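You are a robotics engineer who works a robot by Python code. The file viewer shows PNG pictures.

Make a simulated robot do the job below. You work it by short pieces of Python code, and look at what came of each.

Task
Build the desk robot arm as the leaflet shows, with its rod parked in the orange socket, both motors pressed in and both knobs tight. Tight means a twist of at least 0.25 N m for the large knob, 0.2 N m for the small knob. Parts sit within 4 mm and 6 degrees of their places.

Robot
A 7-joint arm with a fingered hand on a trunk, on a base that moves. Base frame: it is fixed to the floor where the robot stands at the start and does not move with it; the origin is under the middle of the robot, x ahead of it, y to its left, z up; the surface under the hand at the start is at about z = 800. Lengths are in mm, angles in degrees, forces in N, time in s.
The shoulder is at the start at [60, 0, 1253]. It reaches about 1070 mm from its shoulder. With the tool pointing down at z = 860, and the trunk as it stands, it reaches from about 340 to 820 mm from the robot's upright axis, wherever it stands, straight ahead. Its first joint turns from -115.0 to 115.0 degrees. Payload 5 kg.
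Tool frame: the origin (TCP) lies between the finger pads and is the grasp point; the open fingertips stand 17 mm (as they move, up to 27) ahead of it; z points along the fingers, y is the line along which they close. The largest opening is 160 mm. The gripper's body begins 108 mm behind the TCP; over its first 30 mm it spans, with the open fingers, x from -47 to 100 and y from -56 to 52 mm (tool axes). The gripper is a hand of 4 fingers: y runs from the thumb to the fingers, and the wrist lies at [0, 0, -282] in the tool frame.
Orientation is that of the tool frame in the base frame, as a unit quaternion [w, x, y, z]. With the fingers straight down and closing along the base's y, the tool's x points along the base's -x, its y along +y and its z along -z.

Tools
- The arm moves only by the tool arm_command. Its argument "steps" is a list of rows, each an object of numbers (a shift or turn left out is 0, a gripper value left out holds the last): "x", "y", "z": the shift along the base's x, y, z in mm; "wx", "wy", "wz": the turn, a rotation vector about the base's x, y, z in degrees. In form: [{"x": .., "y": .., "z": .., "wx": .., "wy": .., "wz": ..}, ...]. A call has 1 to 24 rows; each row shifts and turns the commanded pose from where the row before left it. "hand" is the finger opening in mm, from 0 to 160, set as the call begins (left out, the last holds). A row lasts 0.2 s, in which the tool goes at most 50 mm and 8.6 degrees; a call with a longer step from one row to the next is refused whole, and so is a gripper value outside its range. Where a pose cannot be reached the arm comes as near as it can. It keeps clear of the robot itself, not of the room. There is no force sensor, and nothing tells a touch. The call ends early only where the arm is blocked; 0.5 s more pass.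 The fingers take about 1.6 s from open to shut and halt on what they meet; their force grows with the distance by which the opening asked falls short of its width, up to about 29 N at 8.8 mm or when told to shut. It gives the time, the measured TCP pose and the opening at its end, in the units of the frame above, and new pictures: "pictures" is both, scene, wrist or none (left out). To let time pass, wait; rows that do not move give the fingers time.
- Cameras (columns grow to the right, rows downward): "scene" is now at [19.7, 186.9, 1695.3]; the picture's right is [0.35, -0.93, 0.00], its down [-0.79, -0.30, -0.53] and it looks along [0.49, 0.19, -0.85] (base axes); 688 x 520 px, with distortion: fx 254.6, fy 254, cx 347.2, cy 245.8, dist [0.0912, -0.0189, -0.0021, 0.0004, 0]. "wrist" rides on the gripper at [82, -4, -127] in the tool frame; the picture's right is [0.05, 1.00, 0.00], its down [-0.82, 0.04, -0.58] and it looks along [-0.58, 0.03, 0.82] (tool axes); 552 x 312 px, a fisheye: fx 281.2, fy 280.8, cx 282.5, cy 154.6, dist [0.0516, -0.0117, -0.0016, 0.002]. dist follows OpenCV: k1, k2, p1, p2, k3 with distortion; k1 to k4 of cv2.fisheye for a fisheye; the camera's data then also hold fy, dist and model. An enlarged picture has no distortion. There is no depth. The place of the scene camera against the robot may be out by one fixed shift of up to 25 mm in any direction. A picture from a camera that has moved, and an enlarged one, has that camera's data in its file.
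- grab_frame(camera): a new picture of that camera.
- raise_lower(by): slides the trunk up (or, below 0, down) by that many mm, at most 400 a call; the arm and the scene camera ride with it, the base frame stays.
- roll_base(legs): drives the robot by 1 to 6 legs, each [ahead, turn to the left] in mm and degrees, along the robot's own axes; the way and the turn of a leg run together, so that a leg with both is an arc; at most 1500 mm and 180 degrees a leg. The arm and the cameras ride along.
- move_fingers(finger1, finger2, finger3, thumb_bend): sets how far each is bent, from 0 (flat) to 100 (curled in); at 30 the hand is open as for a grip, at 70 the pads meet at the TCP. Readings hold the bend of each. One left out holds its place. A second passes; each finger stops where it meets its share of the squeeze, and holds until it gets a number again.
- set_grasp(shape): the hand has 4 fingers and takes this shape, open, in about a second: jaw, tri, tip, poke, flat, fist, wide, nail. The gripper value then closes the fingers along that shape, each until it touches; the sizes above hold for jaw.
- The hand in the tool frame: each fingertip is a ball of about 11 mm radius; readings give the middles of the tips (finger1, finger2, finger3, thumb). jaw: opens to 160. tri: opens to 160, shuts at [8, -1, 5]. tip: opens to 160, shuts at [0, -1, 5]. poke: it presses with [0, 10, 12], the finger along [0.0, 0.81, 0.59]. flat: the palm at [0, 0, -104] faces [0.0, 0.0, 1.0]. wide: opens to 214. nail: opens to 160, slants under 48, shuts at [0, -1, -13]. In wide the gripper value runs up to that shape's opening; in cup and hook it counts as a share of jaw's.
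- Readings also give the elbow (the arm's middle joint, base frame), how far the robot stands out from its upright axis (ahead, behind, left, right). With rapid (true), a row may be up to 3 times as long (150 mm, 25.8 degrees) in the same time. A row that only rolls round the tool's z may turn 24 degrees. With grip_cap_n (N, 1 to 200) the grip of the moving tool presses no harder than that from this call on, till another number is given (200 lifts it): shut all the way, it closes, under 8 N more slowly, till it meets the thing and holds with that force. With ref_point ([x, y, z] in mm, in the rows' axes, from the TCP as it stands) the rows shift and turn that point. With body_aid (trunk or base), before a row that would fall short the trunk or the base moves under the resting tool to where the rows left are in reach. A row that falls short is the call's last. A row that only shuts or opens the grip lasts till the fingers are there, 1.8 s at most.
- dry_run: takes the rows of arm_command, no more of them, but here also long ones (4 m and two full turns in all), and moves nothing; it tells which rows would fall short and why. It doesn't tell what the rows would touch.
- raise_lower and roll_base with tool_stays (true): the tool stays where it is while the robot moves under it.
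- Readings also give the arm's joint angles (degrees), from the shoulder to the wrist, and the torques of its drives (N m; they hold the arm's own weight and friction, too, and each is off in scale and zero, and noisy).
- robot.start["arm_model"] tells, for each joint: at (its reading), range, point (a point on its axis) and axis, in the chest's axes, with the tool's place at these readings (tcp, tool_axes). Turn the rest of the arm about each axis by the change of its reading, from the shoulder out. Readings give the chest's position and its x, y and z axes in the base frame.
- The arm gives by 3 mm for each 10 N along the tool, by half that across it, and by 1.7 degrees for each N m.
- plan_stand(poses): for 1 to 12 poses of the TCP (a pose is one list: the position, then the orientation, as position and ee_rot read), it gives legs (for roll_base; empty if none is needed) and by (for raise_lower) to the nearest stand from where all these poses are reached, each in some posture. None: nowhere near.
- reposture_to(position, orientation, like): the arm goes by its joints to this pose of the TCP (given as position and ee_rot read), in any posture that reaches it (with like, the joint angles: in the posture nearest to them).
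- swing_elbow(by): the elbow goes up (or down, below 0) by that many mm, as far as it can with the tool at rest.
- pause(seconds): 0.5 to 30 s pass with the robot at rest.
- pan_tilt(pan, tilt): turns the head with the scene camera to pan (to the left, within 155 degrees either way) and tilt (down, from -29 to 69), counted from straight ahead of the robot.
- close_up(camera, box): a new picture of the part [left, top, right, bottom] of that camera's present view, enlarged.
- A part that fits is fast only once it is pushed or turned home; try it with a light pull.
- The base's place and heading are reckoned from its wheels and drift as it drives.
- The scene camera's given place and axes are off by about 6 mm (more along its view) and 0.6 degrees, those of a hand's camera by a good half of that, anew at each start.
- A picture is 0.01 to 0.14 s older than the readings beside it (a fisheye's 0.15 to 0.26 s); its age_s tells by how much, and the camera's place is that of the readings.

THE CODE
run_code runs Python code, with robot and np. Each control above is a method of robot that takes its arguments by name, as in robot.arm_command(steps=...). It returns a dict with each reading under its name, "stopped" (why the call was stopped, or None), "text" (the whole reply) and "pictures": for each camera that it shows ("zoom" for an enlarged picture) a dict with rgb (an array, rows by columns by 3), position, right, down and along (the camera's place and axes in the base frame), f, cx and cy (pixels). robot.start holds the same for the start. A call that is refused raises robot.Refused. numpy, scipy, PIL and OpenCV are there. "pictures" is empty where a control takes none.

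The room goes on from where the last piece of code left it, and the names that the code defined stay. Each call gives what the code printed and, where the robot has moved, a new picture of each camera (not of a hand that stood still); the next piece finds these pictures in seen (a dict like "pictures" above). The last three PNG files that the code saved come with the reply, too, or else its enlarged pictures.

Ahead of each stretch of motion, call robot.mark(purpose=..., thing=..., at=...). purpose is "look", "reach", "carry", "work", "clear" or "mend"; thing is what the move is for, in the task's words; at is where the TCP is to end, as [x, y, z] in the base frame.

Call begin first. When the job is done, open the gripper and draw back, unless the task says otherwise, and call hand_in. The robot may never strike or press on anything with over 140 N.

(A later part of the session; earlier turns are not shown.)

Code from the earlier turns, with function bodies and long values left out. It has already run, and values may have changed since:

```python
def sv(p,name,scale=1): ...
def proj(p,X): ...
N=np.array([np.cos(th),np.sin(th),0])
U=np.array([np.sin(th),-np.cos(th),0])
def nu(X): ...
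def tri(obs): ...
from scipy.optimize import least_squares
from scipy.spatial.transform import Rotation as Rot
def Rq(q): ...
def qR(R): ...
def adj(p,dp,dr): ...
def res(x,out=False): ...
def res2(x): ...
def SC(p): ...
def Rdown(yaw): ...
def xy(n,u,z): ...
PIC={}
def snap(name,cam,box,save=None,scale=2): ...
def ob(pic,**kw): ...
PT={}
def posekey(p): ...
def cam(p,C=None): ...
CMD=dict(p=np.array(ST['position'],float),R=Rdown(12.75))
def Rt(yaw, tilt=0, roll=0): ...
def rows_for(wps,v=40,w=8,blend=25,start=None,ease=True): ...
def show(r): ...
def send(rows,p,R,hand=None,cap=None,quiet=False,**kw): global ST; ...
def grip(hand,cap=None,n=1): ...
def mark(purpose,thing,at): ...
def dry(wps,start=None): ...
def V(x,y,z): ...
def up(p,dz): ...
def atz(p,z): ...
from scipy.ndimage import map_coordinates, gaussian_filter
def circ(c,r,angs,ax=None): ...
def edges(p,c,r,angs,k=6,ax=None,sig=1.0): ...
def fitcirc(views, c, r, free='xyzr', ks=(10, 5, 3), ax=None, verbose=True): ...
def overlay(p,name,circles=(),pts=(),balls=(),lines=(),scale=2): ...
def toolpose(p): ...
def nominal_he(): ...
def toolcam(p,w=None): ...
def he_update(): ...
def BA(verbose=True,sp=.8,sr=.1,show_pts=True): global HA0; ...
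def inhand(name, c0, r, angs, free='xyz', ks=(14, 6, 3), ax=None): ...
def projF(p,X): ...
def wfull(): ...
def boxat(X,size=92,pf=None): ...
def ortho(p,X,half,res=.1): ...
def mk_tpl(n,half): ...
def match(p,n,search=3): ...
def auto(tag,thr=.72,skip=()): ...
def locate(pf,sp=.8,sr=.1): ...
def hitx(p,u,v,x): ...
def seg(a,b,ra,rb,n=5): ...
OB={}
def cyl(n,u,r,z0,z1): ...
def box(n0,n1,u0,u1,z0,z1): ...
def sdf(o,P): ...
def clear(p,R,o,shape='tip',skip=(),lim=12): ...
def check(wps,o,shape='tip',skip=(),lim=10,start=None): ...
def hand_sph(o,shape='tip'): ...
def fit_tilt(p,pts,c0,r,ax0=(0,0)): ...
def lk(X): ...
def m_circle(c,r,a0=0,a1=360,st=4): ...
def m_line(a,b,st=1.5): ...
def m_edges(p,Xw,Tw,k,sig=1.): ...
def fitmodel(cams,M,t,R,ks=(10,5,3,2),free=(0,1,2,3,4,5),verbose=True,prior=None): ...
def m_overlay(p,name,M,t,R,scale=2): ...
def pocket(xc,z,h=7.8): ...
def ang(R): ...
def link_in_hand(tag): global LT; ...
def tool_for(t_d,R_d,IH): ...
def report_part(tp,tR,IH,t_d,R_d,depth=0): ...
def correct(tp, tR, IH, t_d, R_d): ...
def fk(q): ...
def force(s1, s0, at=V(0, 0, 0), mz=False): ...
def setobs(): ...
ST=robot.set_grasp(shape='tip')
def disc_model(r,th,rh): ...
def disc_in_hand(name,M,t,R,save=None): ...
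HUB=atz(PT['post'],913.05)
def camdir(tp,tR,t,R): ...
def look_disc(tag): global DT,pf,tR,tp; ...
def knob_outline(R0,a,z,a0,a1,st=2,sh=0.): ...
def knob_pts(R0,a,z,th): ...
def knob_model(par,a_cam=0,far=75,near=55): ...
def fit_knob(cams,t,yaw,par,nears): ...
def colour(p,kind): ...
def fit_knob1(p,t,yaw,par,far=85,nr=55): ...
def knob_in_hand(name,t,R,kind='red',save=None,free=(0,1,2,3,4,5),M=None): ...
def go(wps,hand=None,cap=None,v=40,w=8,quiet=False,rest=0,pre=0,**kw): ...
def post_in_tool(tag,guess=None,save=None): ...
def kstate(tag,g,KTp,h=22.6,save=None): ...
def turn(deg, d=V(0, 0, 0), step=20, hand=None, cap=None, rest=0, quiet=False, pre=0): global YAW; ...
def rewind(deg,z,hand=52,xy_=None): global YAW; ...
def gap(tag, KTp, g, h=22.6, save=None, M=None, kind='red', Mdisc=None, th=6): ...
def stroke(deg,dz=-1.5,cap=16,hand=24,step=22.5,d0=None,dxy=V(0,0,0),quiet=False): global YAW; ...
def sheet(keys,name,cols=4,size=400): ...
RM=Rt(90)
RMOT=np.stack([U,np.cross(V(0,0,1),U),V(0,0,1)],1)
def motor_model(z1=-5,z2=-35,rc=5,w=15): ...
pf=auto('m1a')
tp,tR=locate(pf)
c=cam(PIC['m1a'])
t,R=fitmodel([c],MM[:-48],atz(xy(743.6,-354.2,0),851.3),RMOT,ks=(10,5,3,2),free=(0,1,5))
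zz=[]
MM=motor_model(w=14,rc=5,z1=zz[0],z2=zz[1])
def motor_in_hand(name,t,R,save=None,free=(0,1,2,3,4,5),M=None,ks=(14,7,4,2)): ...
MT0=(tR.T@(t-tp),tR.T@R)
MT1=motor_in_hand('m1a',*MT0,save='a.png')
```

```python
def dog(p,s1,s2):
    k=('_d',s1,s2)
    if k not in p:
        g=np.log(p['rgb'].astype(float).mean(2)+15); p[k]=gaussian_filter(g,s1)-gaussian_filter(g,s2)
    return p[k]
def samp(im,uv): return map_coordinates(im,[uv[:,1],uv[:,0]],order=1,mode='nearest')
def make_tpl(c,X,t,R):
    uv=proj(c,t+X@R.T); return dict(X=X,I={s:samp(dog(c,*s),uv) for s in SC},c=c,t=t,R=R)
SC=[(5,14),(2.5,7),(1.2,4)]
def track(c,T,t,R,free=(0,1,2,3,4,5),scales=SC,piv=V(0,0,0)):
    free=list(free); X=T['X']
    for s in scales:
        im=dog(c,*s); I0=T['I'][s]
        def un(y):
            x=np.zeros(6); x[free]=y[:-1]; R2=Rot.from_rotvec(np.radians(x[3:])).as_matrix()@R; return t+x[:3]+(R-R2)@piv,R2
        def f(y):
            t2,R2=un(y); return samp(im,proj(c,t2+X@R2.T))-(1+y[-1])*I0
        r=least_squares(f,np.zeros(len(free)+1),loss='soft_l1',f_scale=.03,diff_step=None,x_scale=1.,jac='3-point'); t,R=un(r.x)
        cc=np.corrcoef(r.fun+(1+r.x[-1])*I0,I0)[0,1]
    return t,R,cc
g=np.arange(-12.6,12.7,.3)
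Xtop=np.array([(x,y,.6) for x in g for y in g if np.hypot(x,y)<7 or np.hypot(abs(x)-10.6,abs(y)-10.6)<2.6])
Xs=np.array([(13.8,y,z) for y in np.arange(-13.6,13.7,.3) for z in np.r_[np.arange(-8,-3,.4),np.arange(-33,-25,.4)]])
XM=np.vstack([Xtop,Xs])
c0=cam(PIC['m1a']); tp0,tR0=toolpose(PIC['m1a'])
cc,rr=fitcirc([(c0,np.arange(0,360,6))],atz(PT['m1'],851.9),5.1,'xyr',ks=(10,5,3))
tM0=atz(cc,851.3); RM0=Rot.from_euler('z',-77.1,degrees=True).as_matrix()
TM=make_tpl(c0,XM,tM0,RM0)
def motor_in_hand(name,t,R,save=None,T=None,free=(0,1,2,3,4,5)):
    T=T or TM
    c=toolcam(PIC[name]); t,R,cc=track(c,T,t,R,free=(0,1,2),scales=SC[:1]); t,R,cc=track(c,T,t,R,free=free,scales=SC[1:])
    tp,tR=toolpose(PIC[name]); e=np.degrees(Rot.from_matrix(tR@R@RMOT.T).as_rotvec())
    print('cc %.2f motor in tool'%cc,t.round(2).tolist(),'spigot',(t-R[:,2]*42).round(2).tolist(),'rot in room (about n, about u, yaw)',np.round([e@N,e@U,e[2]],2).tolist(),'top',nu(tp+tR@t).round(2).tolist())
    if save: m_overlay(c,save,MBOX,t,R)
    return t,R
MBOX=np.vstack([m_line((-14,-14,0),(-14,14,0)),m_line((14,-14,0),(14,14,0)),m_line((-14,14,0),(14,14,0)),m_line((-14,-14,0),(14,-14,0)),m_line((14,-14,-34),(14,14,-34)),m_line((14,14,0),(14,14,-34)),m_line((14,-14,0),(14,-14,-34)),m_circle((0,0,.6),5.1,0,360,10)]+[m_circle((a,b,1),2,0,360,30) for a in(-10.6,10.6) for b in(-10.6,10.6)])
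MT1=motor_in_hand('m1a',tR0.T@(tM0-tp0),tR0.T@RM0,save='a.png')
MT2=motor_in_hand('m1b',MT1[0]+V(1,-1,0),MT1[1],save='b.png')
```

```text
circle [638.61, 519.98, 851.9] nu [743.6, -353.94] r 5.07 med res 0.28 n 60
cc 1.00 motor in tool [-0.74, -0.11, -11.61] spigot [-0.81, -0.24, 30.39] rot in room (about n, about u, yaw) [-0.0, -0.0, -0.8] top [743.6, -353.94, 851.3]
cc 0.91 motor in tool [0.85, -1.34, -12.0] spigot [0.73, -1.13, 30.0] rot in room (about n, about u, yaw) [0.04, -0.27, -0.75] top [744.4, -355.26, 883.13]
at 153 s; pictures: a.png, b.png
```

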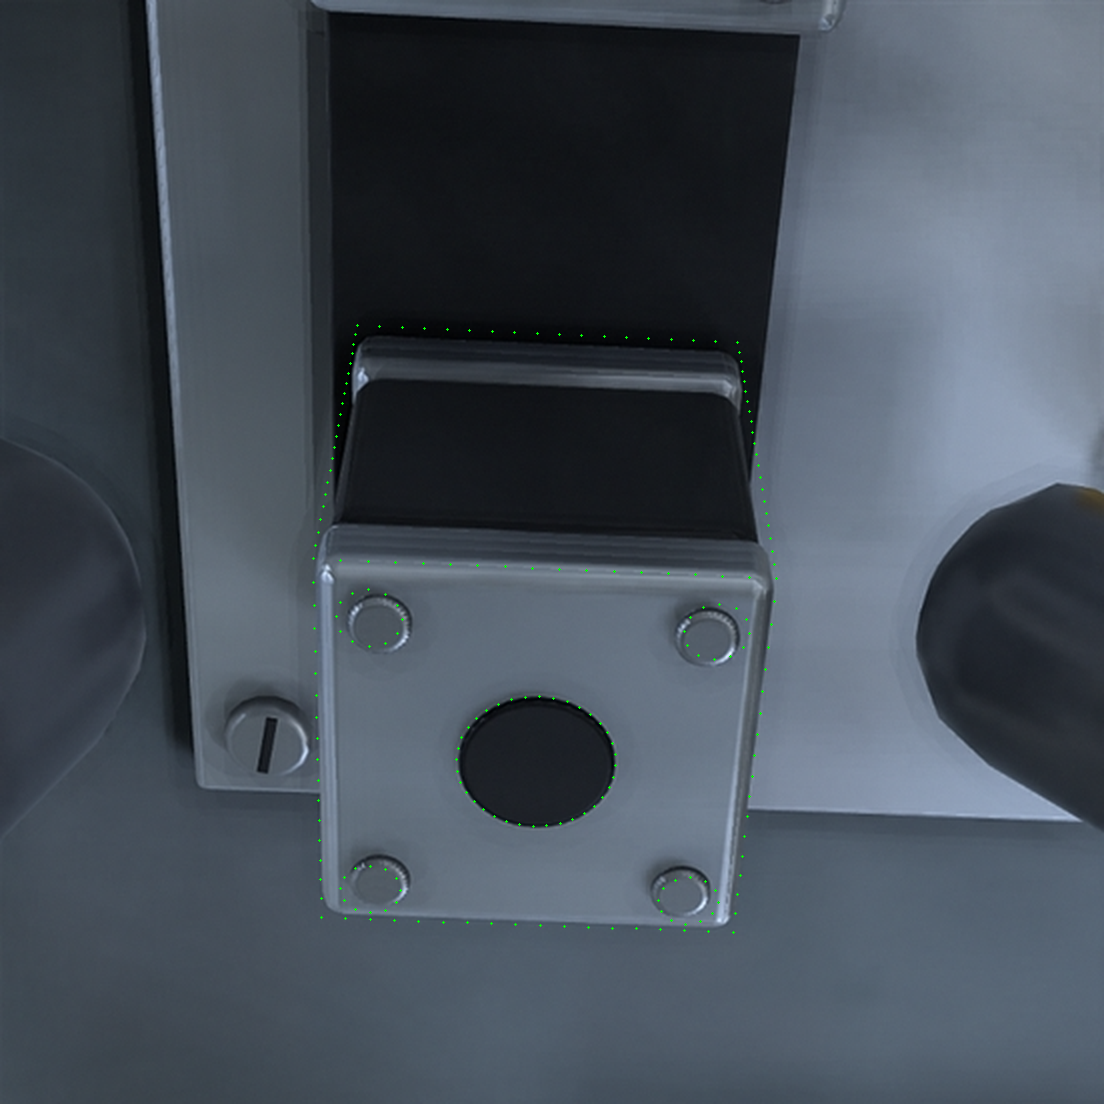

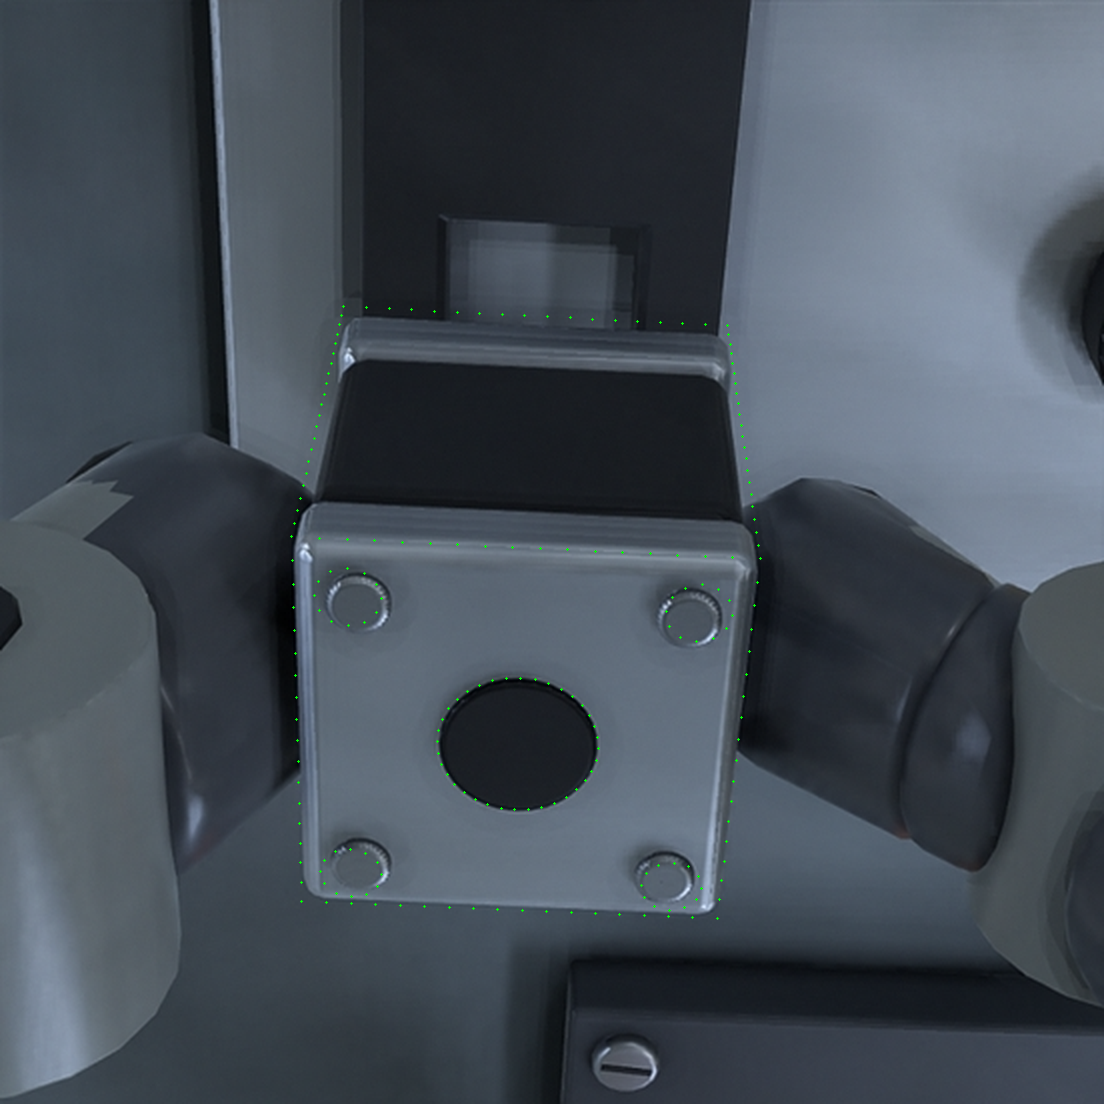

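```python
LT=(HUB.copy(),Rot.from_euler('z',103.05,degrees=True).as_matrix())
PK1=LT[0]+LT[1]@V(-54.8,0,-10.05); PK2=LT[0]+LT[1]@V(-102.8,0,-10.05); print(nu(PK1),nu(PK2))
OFF=V(-.6,1.0,-2)
tgt=atz(PK1,941)-RM@atz(MT2[0],0)-OFF
wps=[(xy(742,-362,945),RM),(xy(735,-410,998),RM),(xy(712,-520,1000),RM),(atz(tgt,975)+U*8,RM),(tgt,RM,16)]
OB['m1']=('b',0,1,0,1,0,1)
check(wps,26,'tip',lim=20)
go(wps,v=36,rest=2)
pf=wfull(); sv(pf,'w.png',2)
snap('m1c','wrist',[210,60,350,200]); MT3=motor_in_hand('m1c',*MT2,save='a.png')
snap('m1d','wrist',[215,0,335,120],'b.png')
```

```text
[ 700.  -579.2  903. ] [ 699.5 -531.3  903. ]
clearance {}
t 155.9 stop None pos [543.9, 727.9, 938.4] nu [ 700.82 -578.37] err [ 1.89 -0.16 -4.6 ] rot err [-0.07 -0.09 -0.63] open 24.2
  tips [[29.8, 95.1, 3.9], [-0.6, 19.8, 6.2], [-30.0, 98.4, 3.0], [0.0, -24.3, 2.7]] 
  q [-15.9, 41.6, 23.4, 108.0, -37.6, 41.8, -135.1] tq [0.39, -23.17, 3.78, -6.31, 0.15, -0.07, 0.01] chest z 1252.3
cc 0.93 motor in tool [0.93, -1.36, -12.12] spigot [0.73, -1.18, 29.88] rot in room (about n, about u, yaw) [0.2, -0.21, -0.76] top [702.75, -579.88, 951.33]
at 156 s; pictures: scene, wrist, w.png, a.png, b.png
```

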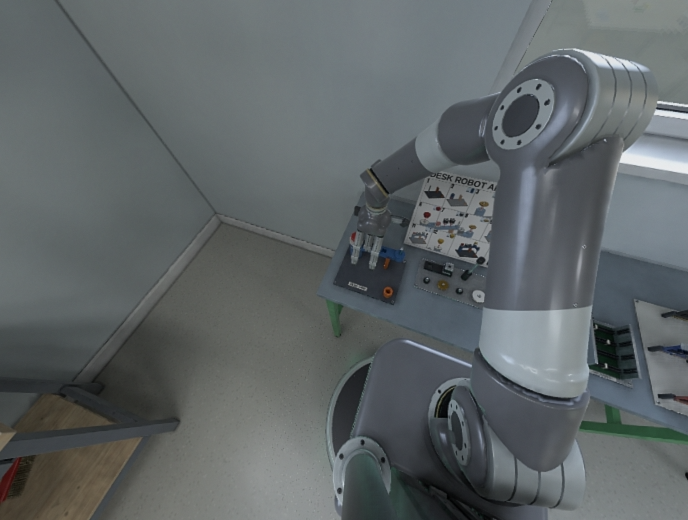

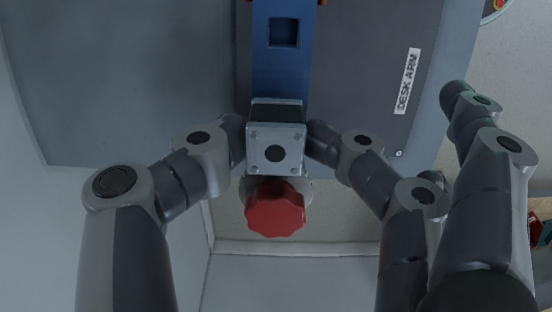

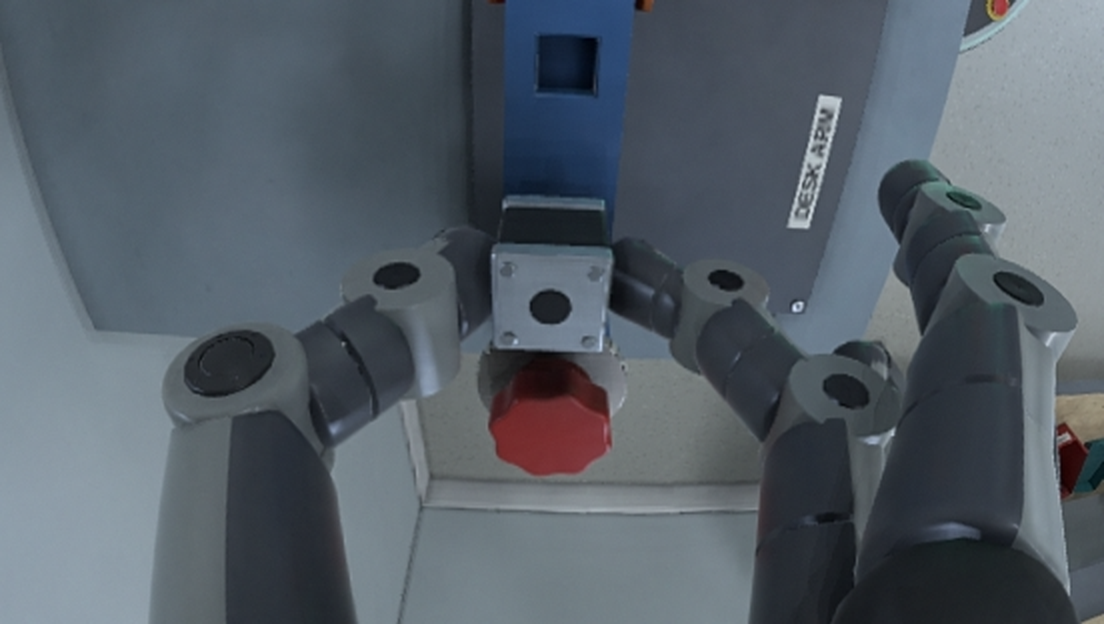

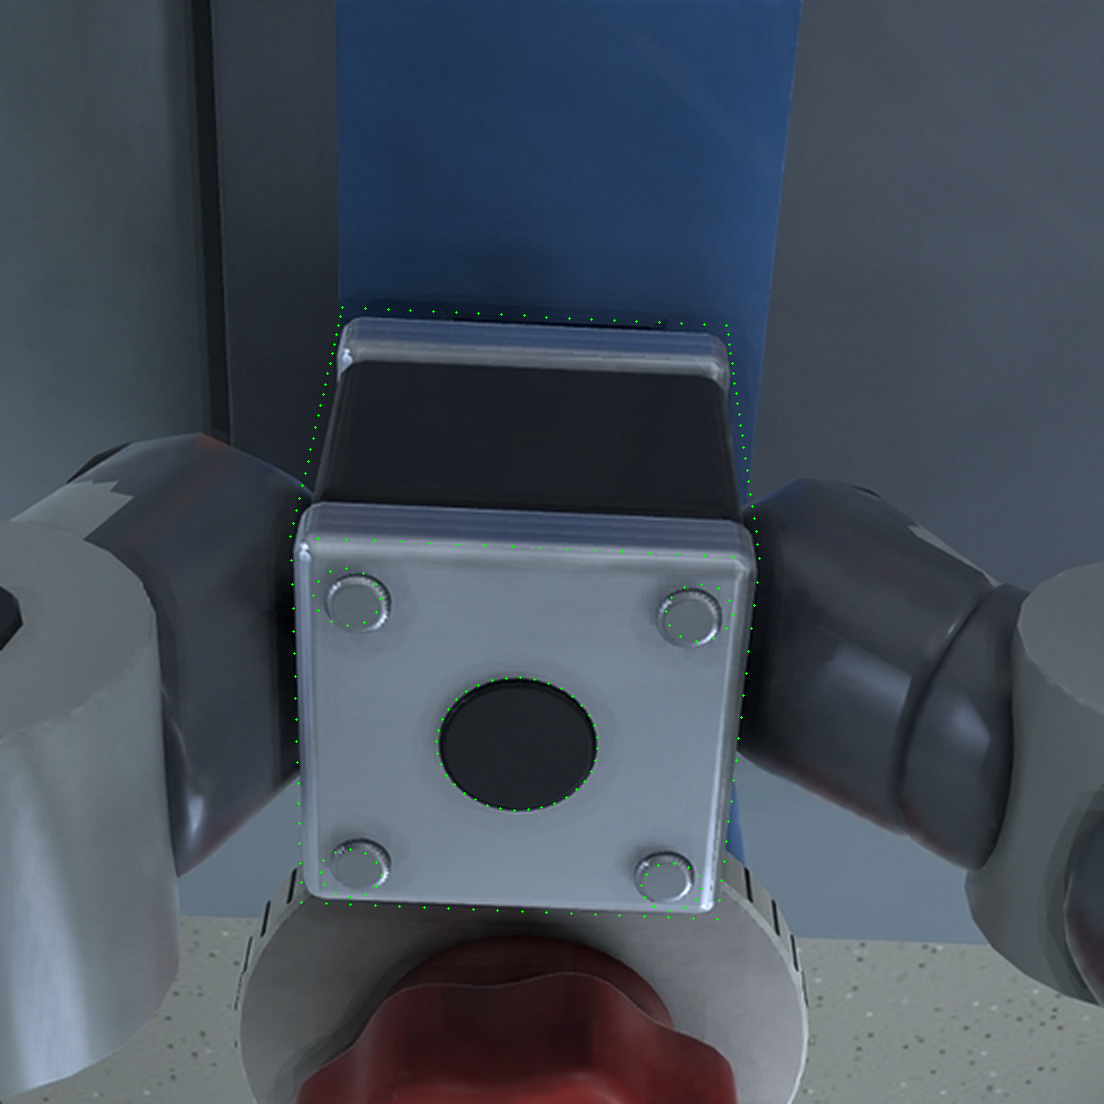

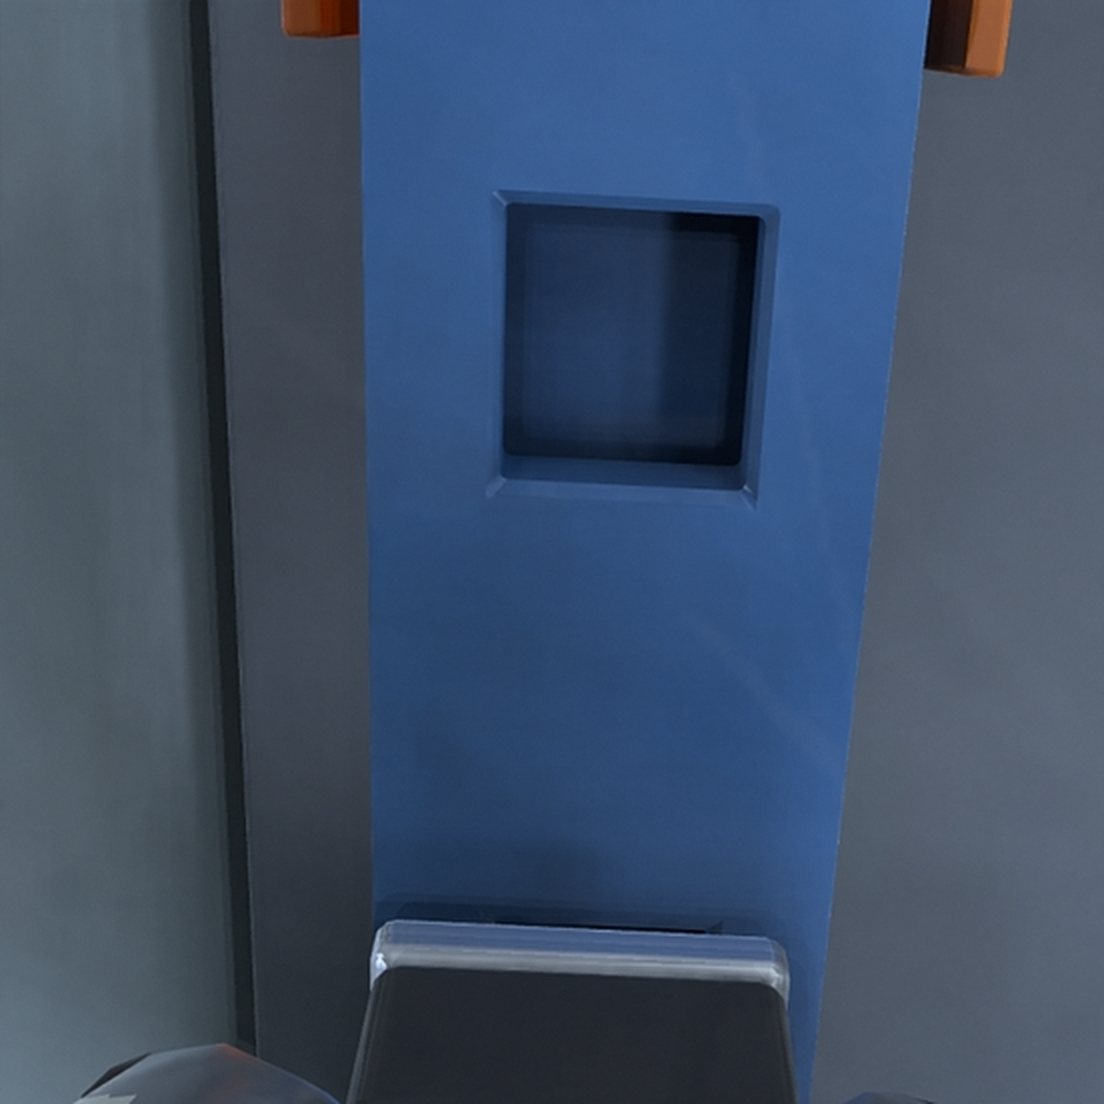

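```python
def pk_in(xc,h=8.05,z=-11.2,far=False):
    L=[m_line((xc-h+1,-h,z),(xc+h-3,-h,z),.7),m_line((xc-h+1,h,z),(xc+h-3,h,z),.7),m_line((xc-h,-h+1,z),(xc-h,h-1,z),.7)]
    if far: L.append(m_line((xc+h,-h+1,z),(xc+h,h-1,z),.7))
    return L
def sides(x0,x1): return [m_line((x0,17,-10.3),(x1,17,-10.3)),m_line((x0,-17,-10.3),(x1,-17,-10.3))]
ML1=np.vstack(pk_in(-102.8)+sides(-112,-68))
c=cam(PIC['m1d']); tp,tR=toolpose(PIC['m1d'])
t,R=fitmodel([colour(c,'blue')],np.vstack(sides(-112,-68)),*LT,ks=(30,12,5),free=(0,2,5))
t,R=fitmodel([c],ML1,t,R,ks=(20,8,4,2),free=(0,1,2,5))
Mchk=np.vstack([ML1]+pk_in(-54.8)[2:]+pk_in(-102.8,far=True)[3:]+pocket(-102.8,-10.05,9.2))
m_overlay(c,'a.png',Mchk,t,R)
# the disc beyond, as a check
snap('m1e','wrist',[225,150,325,250]); ce=cam(PIC['m1e'])
Mds=np.vstack([m_circle((0,0,5.4),26,70,101,2),m_circle((0,0,5.4),26,259,291,2),m_circle((0,0,.6),26,115,135,2),m_circle((0,0,.6),26,225,245,2)])
m_overlay(ce,'b.png',Mds,t,R)
def seat_err(t,R,xc,MT,tp,tR,L=42):
    pk=t+R@V(xc,0,-10.05); top=tp+tR@MT[0]; Rm=tR@MT[1]; sp=top-Rm[:,2]*L
    e=np.degrees(Rot.from_matrix(Rm@(R@np.diag([-1,-1,1.])).T).as_rotvec())
    d=sp-pk; d2=top-pk; print('spigot - pocket (n,u,z)',np.round([d@N,d@U,d[2]],2).tolist(),'top',np.round([d2@N,d2@U,d2[2]],2).tolist(),'rot (n,u,z)',np.round([e@N,e@U,e[2]],2).tolist()); return d,e
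d,e=seat_err(t,R,-54.8,MT3,tp,tR); LS=(t,R)
```

```text
fit med 0.06 n 58 t [531.58, 781.94, 914.35] rot [0.0, 0.0, 103.07]
fit med 0.21 n 112 t [531.17, 783.38, 914.43] rot [0.0, 0.0, 103.12]
spigot - pocket (n,u,z) [1.56, 0.46, 4.94] top [1.72, 0.61, 46.94] rot (n,u,z) [0.2, -0.21, -0.18]
at 156 s; pictures: a.png, b.png
```

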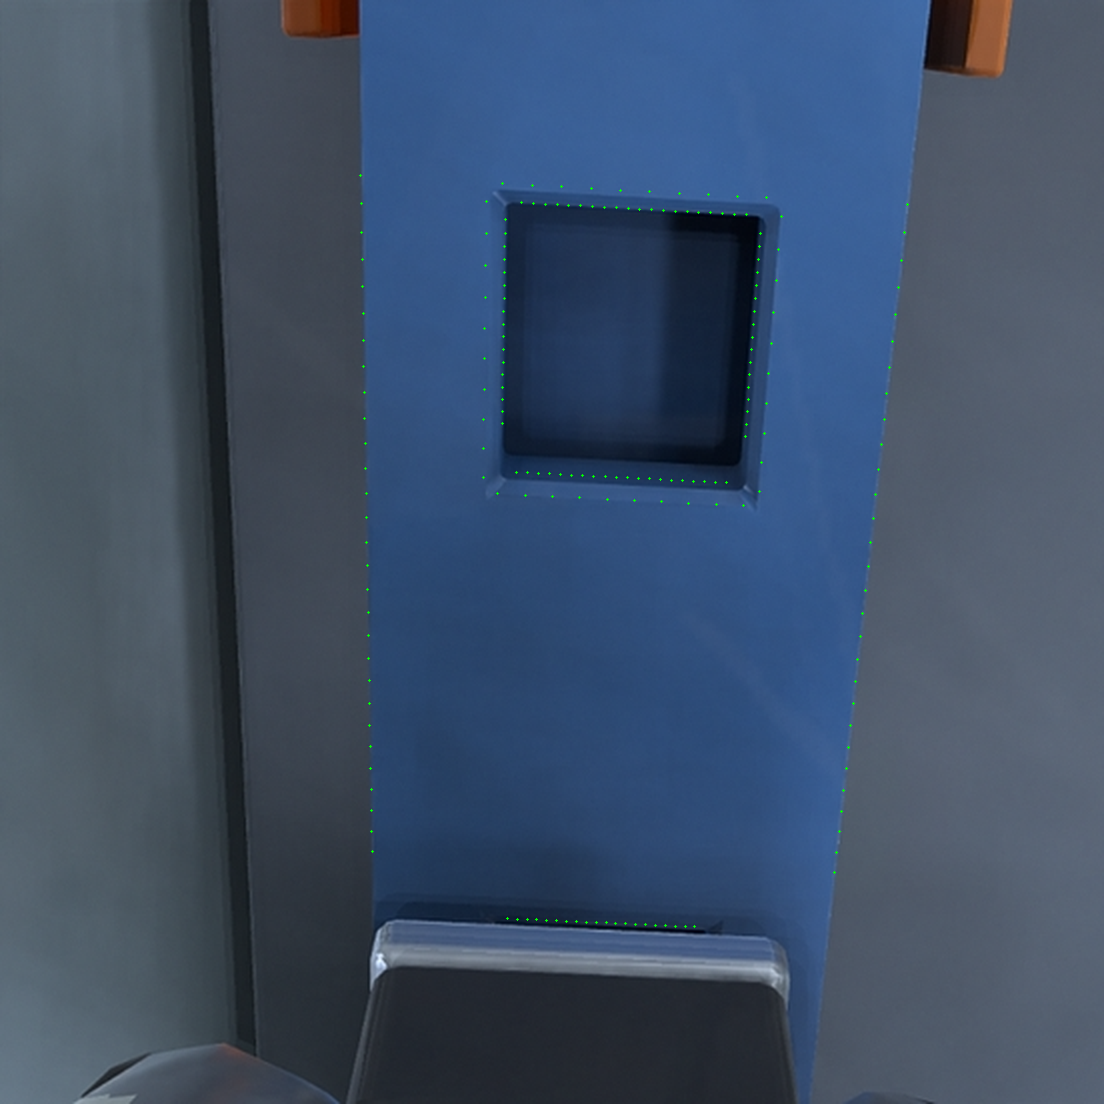

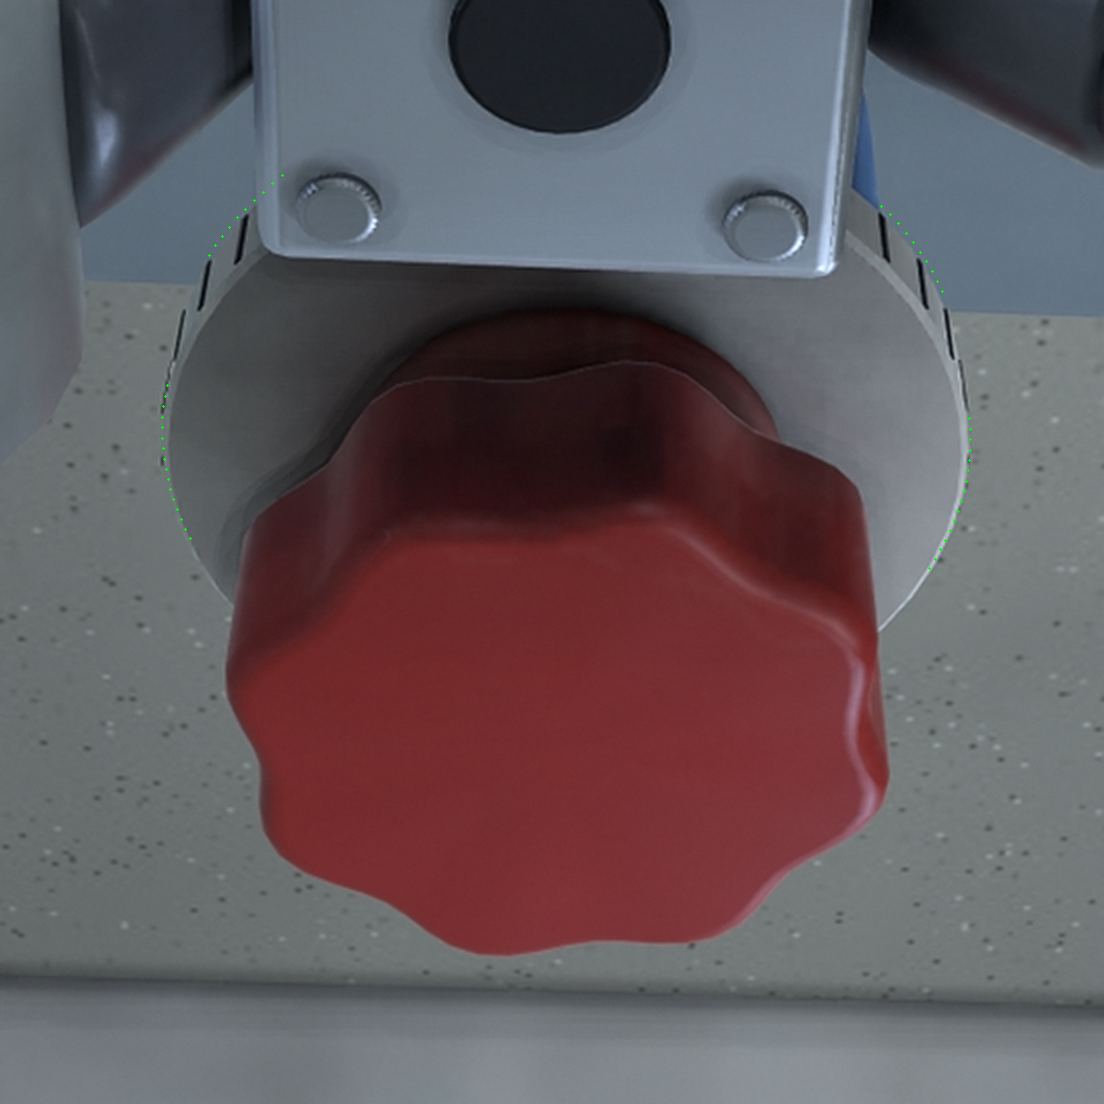

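```python
def mstate(tag,MT,LS,xc,ML,box=[215,0,335,120],save=None,T=None):
    snap(tag,'wrist',[210,60,350,200]); MT=motor_in_hand(tag,*MT,T=T,save=save)
    snap(tag+'l','wrist',box); c=cam(PIC[tag+'l']); tp,tR=toolpose(PIC[tag+'l'])
    t,R=fitmodel([colour(c,'blue')],ML[np.abs(np.abs(ML[:,1])-17)<.01],*LS,ks=(30,12,5),free=(0,2,5),verbose=False)
    t,R=fitmodel([c],ML,t,R,ks=(20,8,4,2),free=(0,1,2,5))
    t=t+R[:,0]*.3
    if save: m_overlay(c,'l'+save,ML,t,R)
    d,e=seat_err(t,R,xc,MT,tp,tR); return MT,(t,R),d
S4=dict(ST)
go([(CMD['p']-N*1.5-U*.7+V(0,0,-3.5),RM)],v=2,rest=2)
MT4,LS,d=mstate('m1f',MT3,LS,-54.8,ML1,save='a.png')
print(force(ST,S4)[0].round(1))
```

```text
t 156.7 stop None pos [541.4, 729.3, 936.2] nu [ 698.72 -580.33] err [ 1.01  0.91 -3.3 ] rot err [-0.07 -0.09 -0.63] open 24.2
  tips [[29.8, 95.1, 3.9], [-0.6, 19.8, 6.2], [-30.0, 98.4, 3.0], [0.0, -24.3, 2.7]] 
  q [-16.2, 41.7, 23.3, 108.2, -37.7, 41.3, -134.5] tq [0.46, -22.94, 3.84, -6.38, 0.11, 0.05, -0.07] chest z 1252.3
cc 0.92 motor in tool [0.92, -1.36, -12.11] spigot [0.74, -1.18, 29.89] rot in room (about n, about u, yaw) [0.21, -0.31, -0.78] top [701.4, -580.53, 948.16]
fit med 0.22 n 112 t [532.13, 783.23, 913.21] rot [0.0, 0.0, 103.0]
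spigot - pocket (n,u,z) [-0.65, -0.26, 3.0] top [-0.42, -0.11, 45.0] rot (n,u,z) [0.21, -0.31, -0.08]
[ 0.1  0.3 -0.3]
at 157 s; pictures: scene, wrist, a.png, la.png
```

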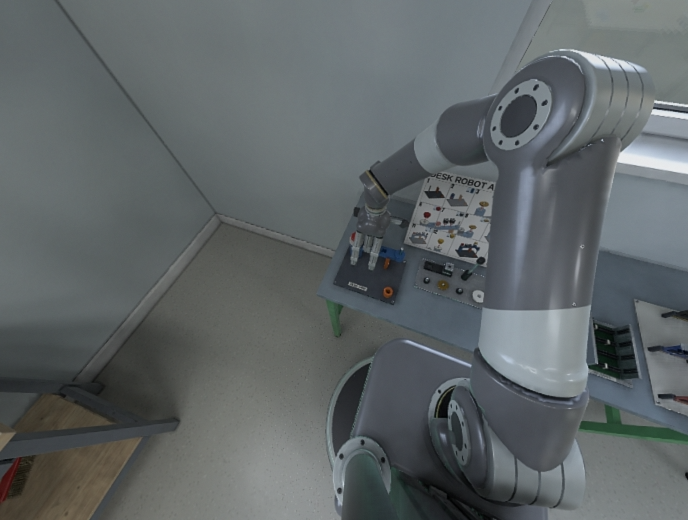

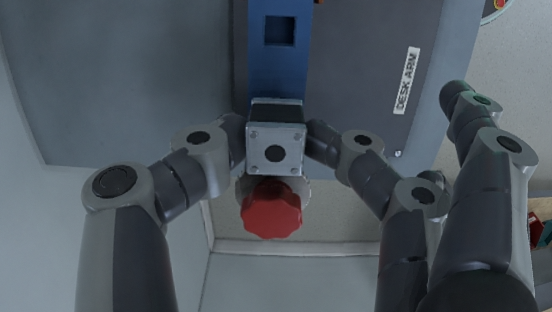

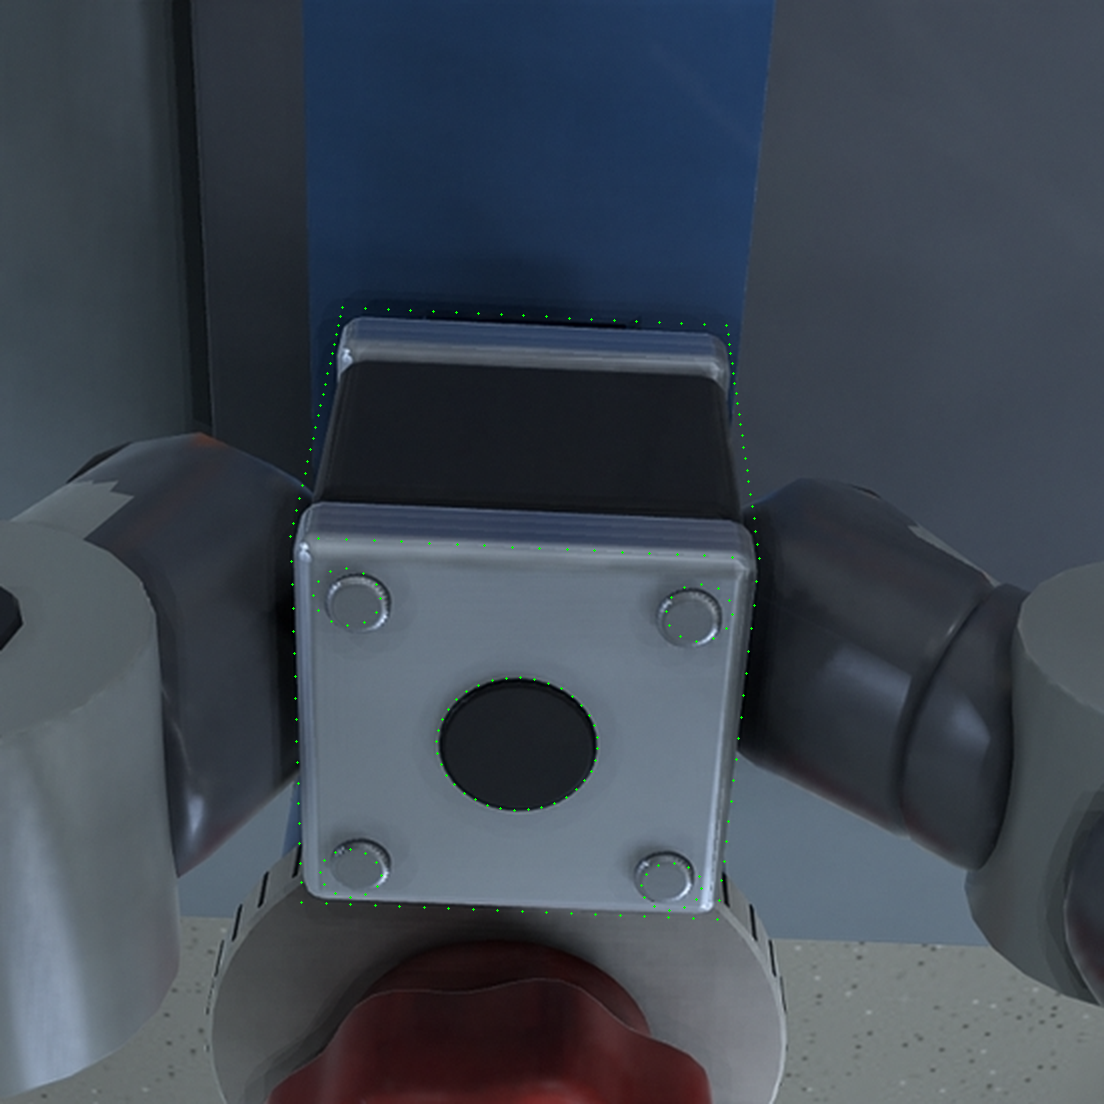

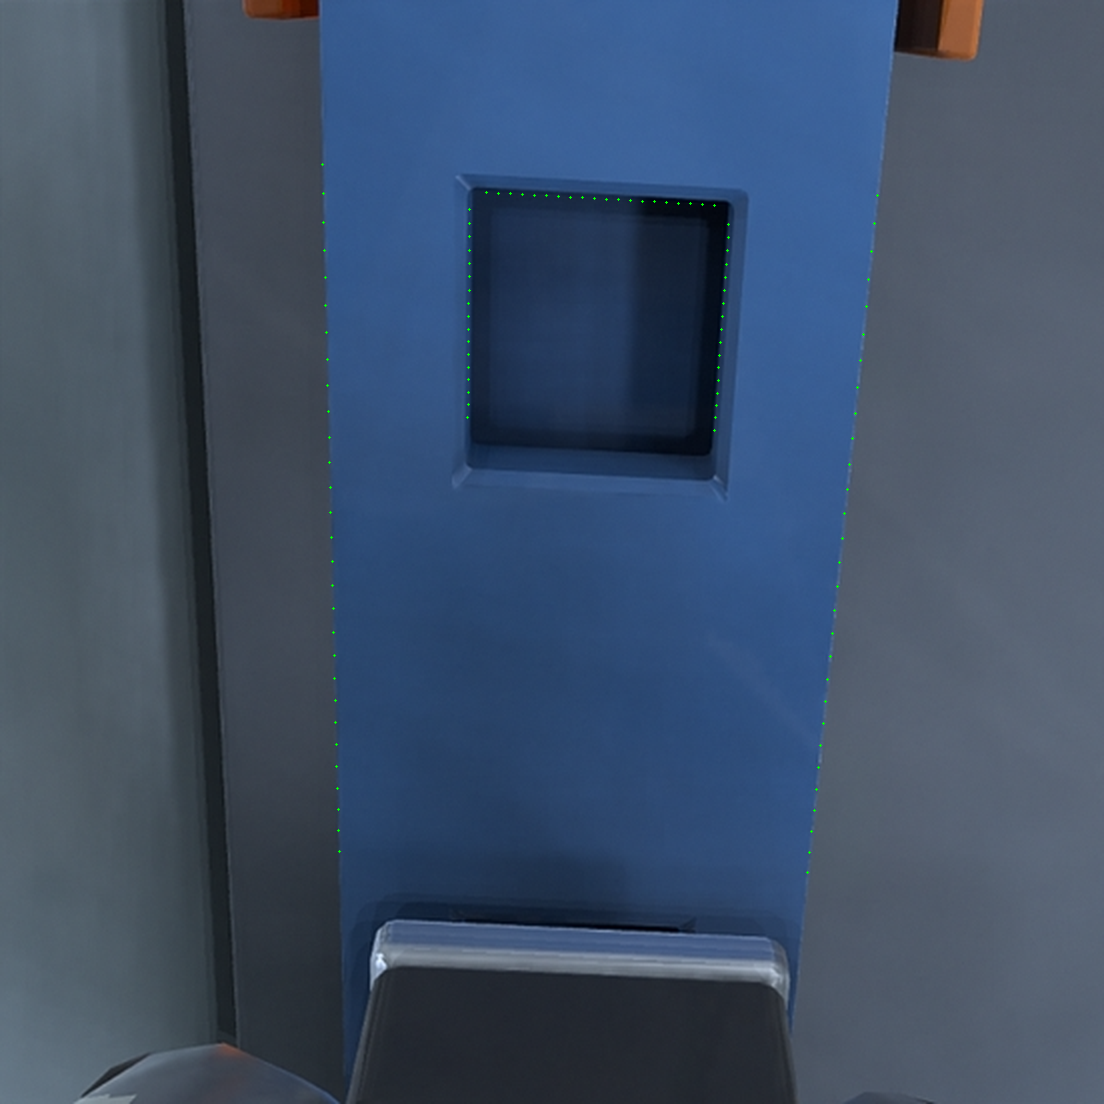

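```python
S4=dict(ST)
go([(CMD['p']+N*.45+U*.2+V(0,0,-2),RM),(CMD['p']+N*.45+U*.2+V(0,0,-8),RM)],v=2,rest=2)
MT5,LS,d=mstate('m1g',MT4,LS,-54.8,ML1,save='a.png')
print(force(ST,S4)[0].round(1))
```

```text
t 158.3 stop None pos [540.5, 729.1, 927.0] nu [ 697.8  -580.35] err [-0.37  0.8  -4.5 ] rot err [ 0.    0.   -0.63] open 21.4
  tips [[29.8, 95.1, 3.9], [0.1, 17.3, 5.3], [-29.7, 95.0, 5.7], [0.4, -20.5, 1.9]] 
  q [-16.5, 42.6, 22.9, 108.2, -38.0, 40.3, -133.9] tq [-0.24, -22.93, 3.26, -6.48, -0.12, -0.06, 0.03] chest z 1252.3
cc 0.91 motor in tool [1.23, -0.3, -11.98] spigot [-0.11, -2.82, 29.92] rot in room (about n, about u, yaw) [1.81, 3.45, -0.73] top [698.03, -579.23, 939.76]
fit med 0.19 n 112 t [530.38, 783.07, 912.79] rot [0.0, 0.0, 102.94]
spigot - pocket (n,u,z) [0.53, 0.14, -4.88] top [-2.0, 1.45, 37.03] rot (n,u,z) [1.79, 3.46, 0.03]
[-0.9  0.1  0.9]
at 158 s; pictures: scene, wrist, a.png, la.png
```

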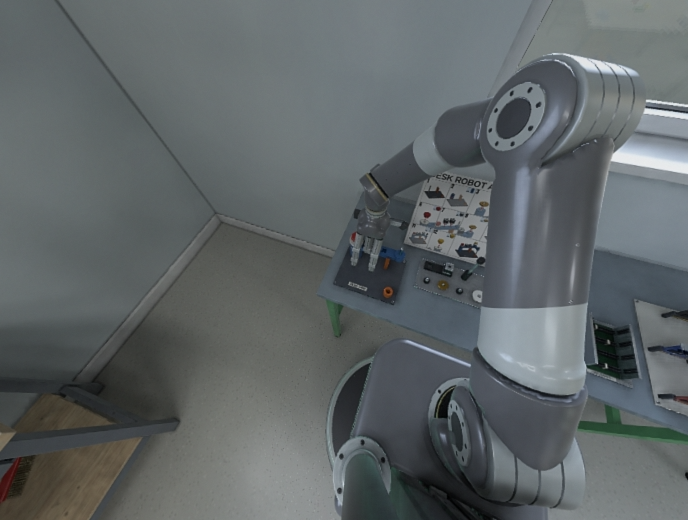

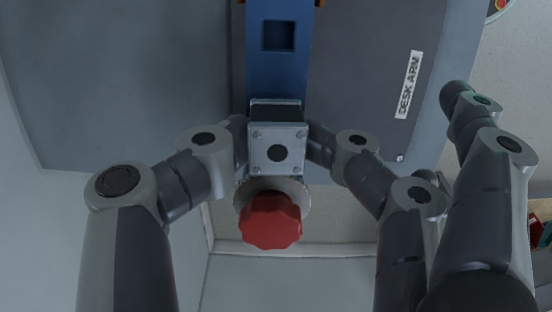

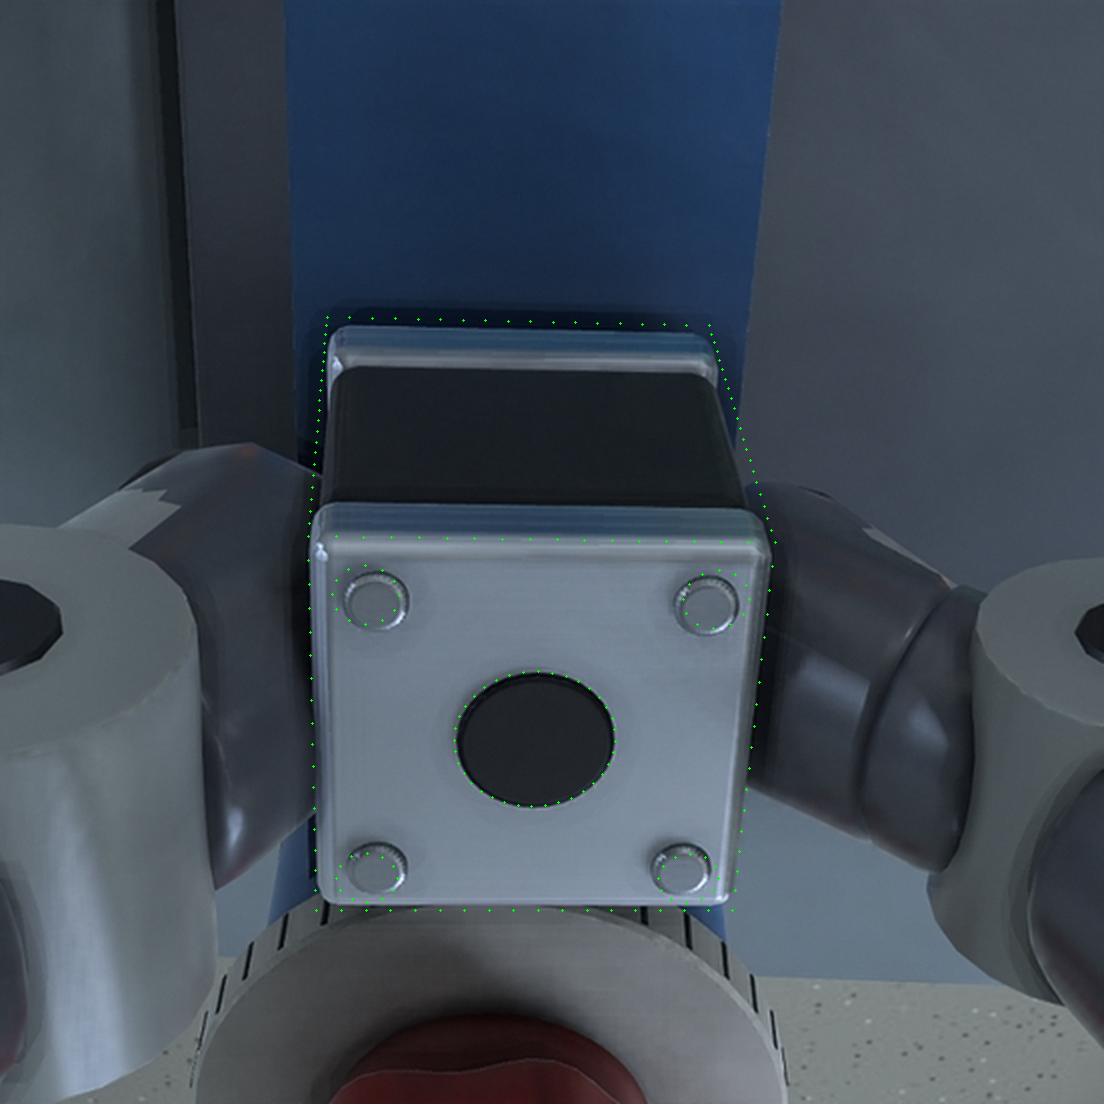

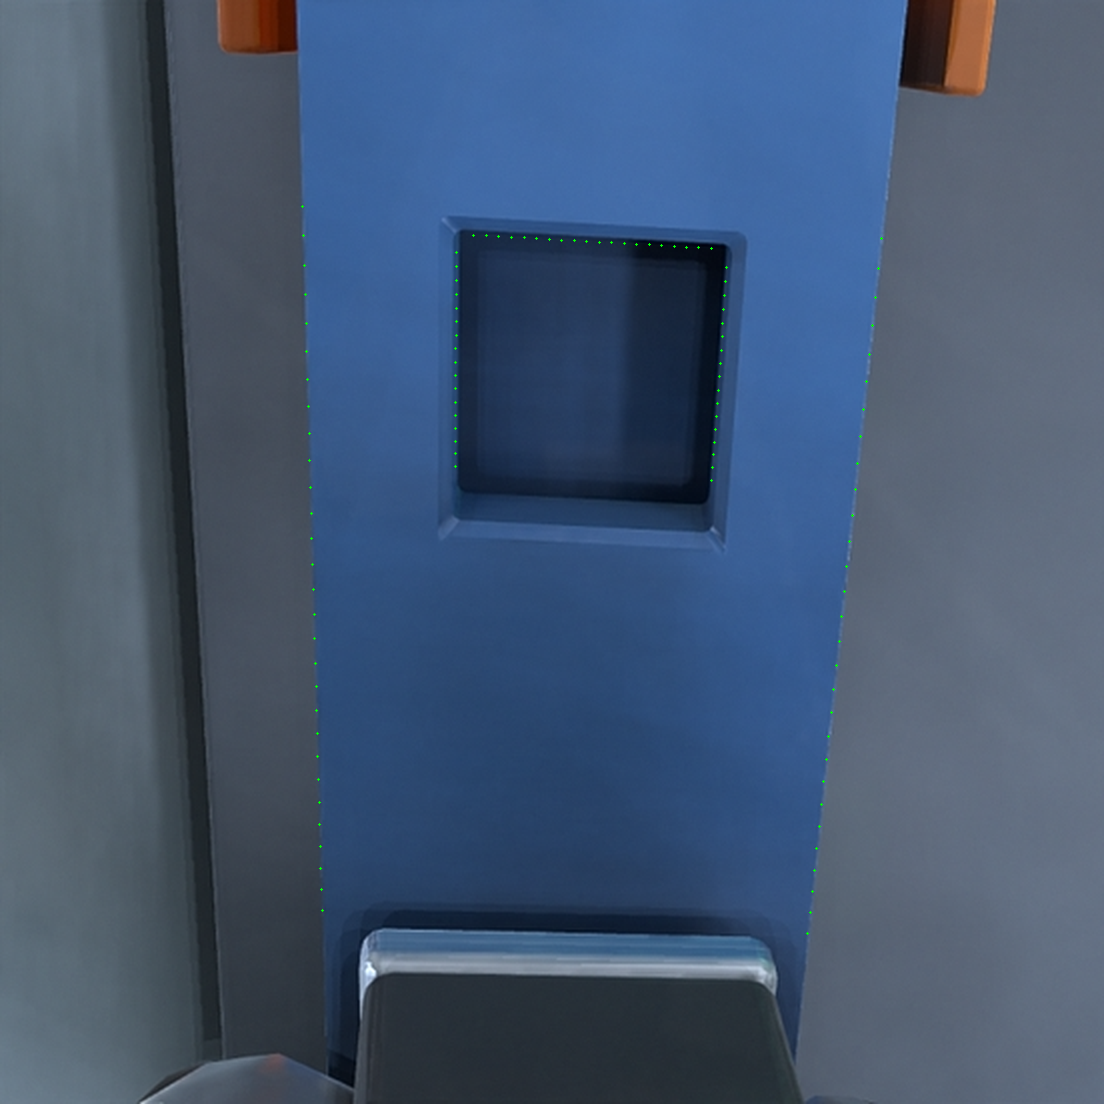

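```python
mark('work','first motor',atz(PK1,924))
go([(CMD['p']+N*1.1-U*.8+V(0,0,-1),RM),(CMD['p']+N*1.2-U*.8+V(0,0,-5),RM)],v=1.7,rest=2)
MT6,LS,d=mstate('m1h',MT5,LS,-54.8,ML1,save='a.png')
print(force(ST,S4)[0].round(1))
```

```text
t 159.6 stop None pos [540.5, 730.0, 923.8] nu [ 698.01 -581.22] err [-1.35  0.64 -2.7 ] rot err [-0.11  0.23 -0.63] open 21.9
  tips [[29.8, 95.1, 3.9], [0.1, 17.3, 5.3], [-29.7, 95.0, 5.7], [0.4, -20.5, 1.9]] 
  q [-16.6, 43.2, 22.8, 107.8, -38.1, 40.3, -133.9] tq [0.58, -20.98, 3.61, -6.01, -0.01, -0.09, -0.07] chest z 1252.4
cc 0.94 motor in tool [0.84, -1.01, -12.41] spigot [0.84, -1.7, 29.59] rot in room (about n, about u, yaw) [0.01, 0.65, -0.79] top [700.24, -580.84, 937.35]
fit med 0.20 n 111 t [530.83, 783.43, 913.66] rot [0.0, 0.0, 102.93]
spigot - pocket (n,u,z) [0.18, 0.08, -8.26] top [-0.29, 0.08, 33.74] rot (n,u,z) [0.01, 0.65, -0.02]
[-0.6 -0.5  4. ]
at 160 s; pictures: scene, wrist, a.png, la.png
```

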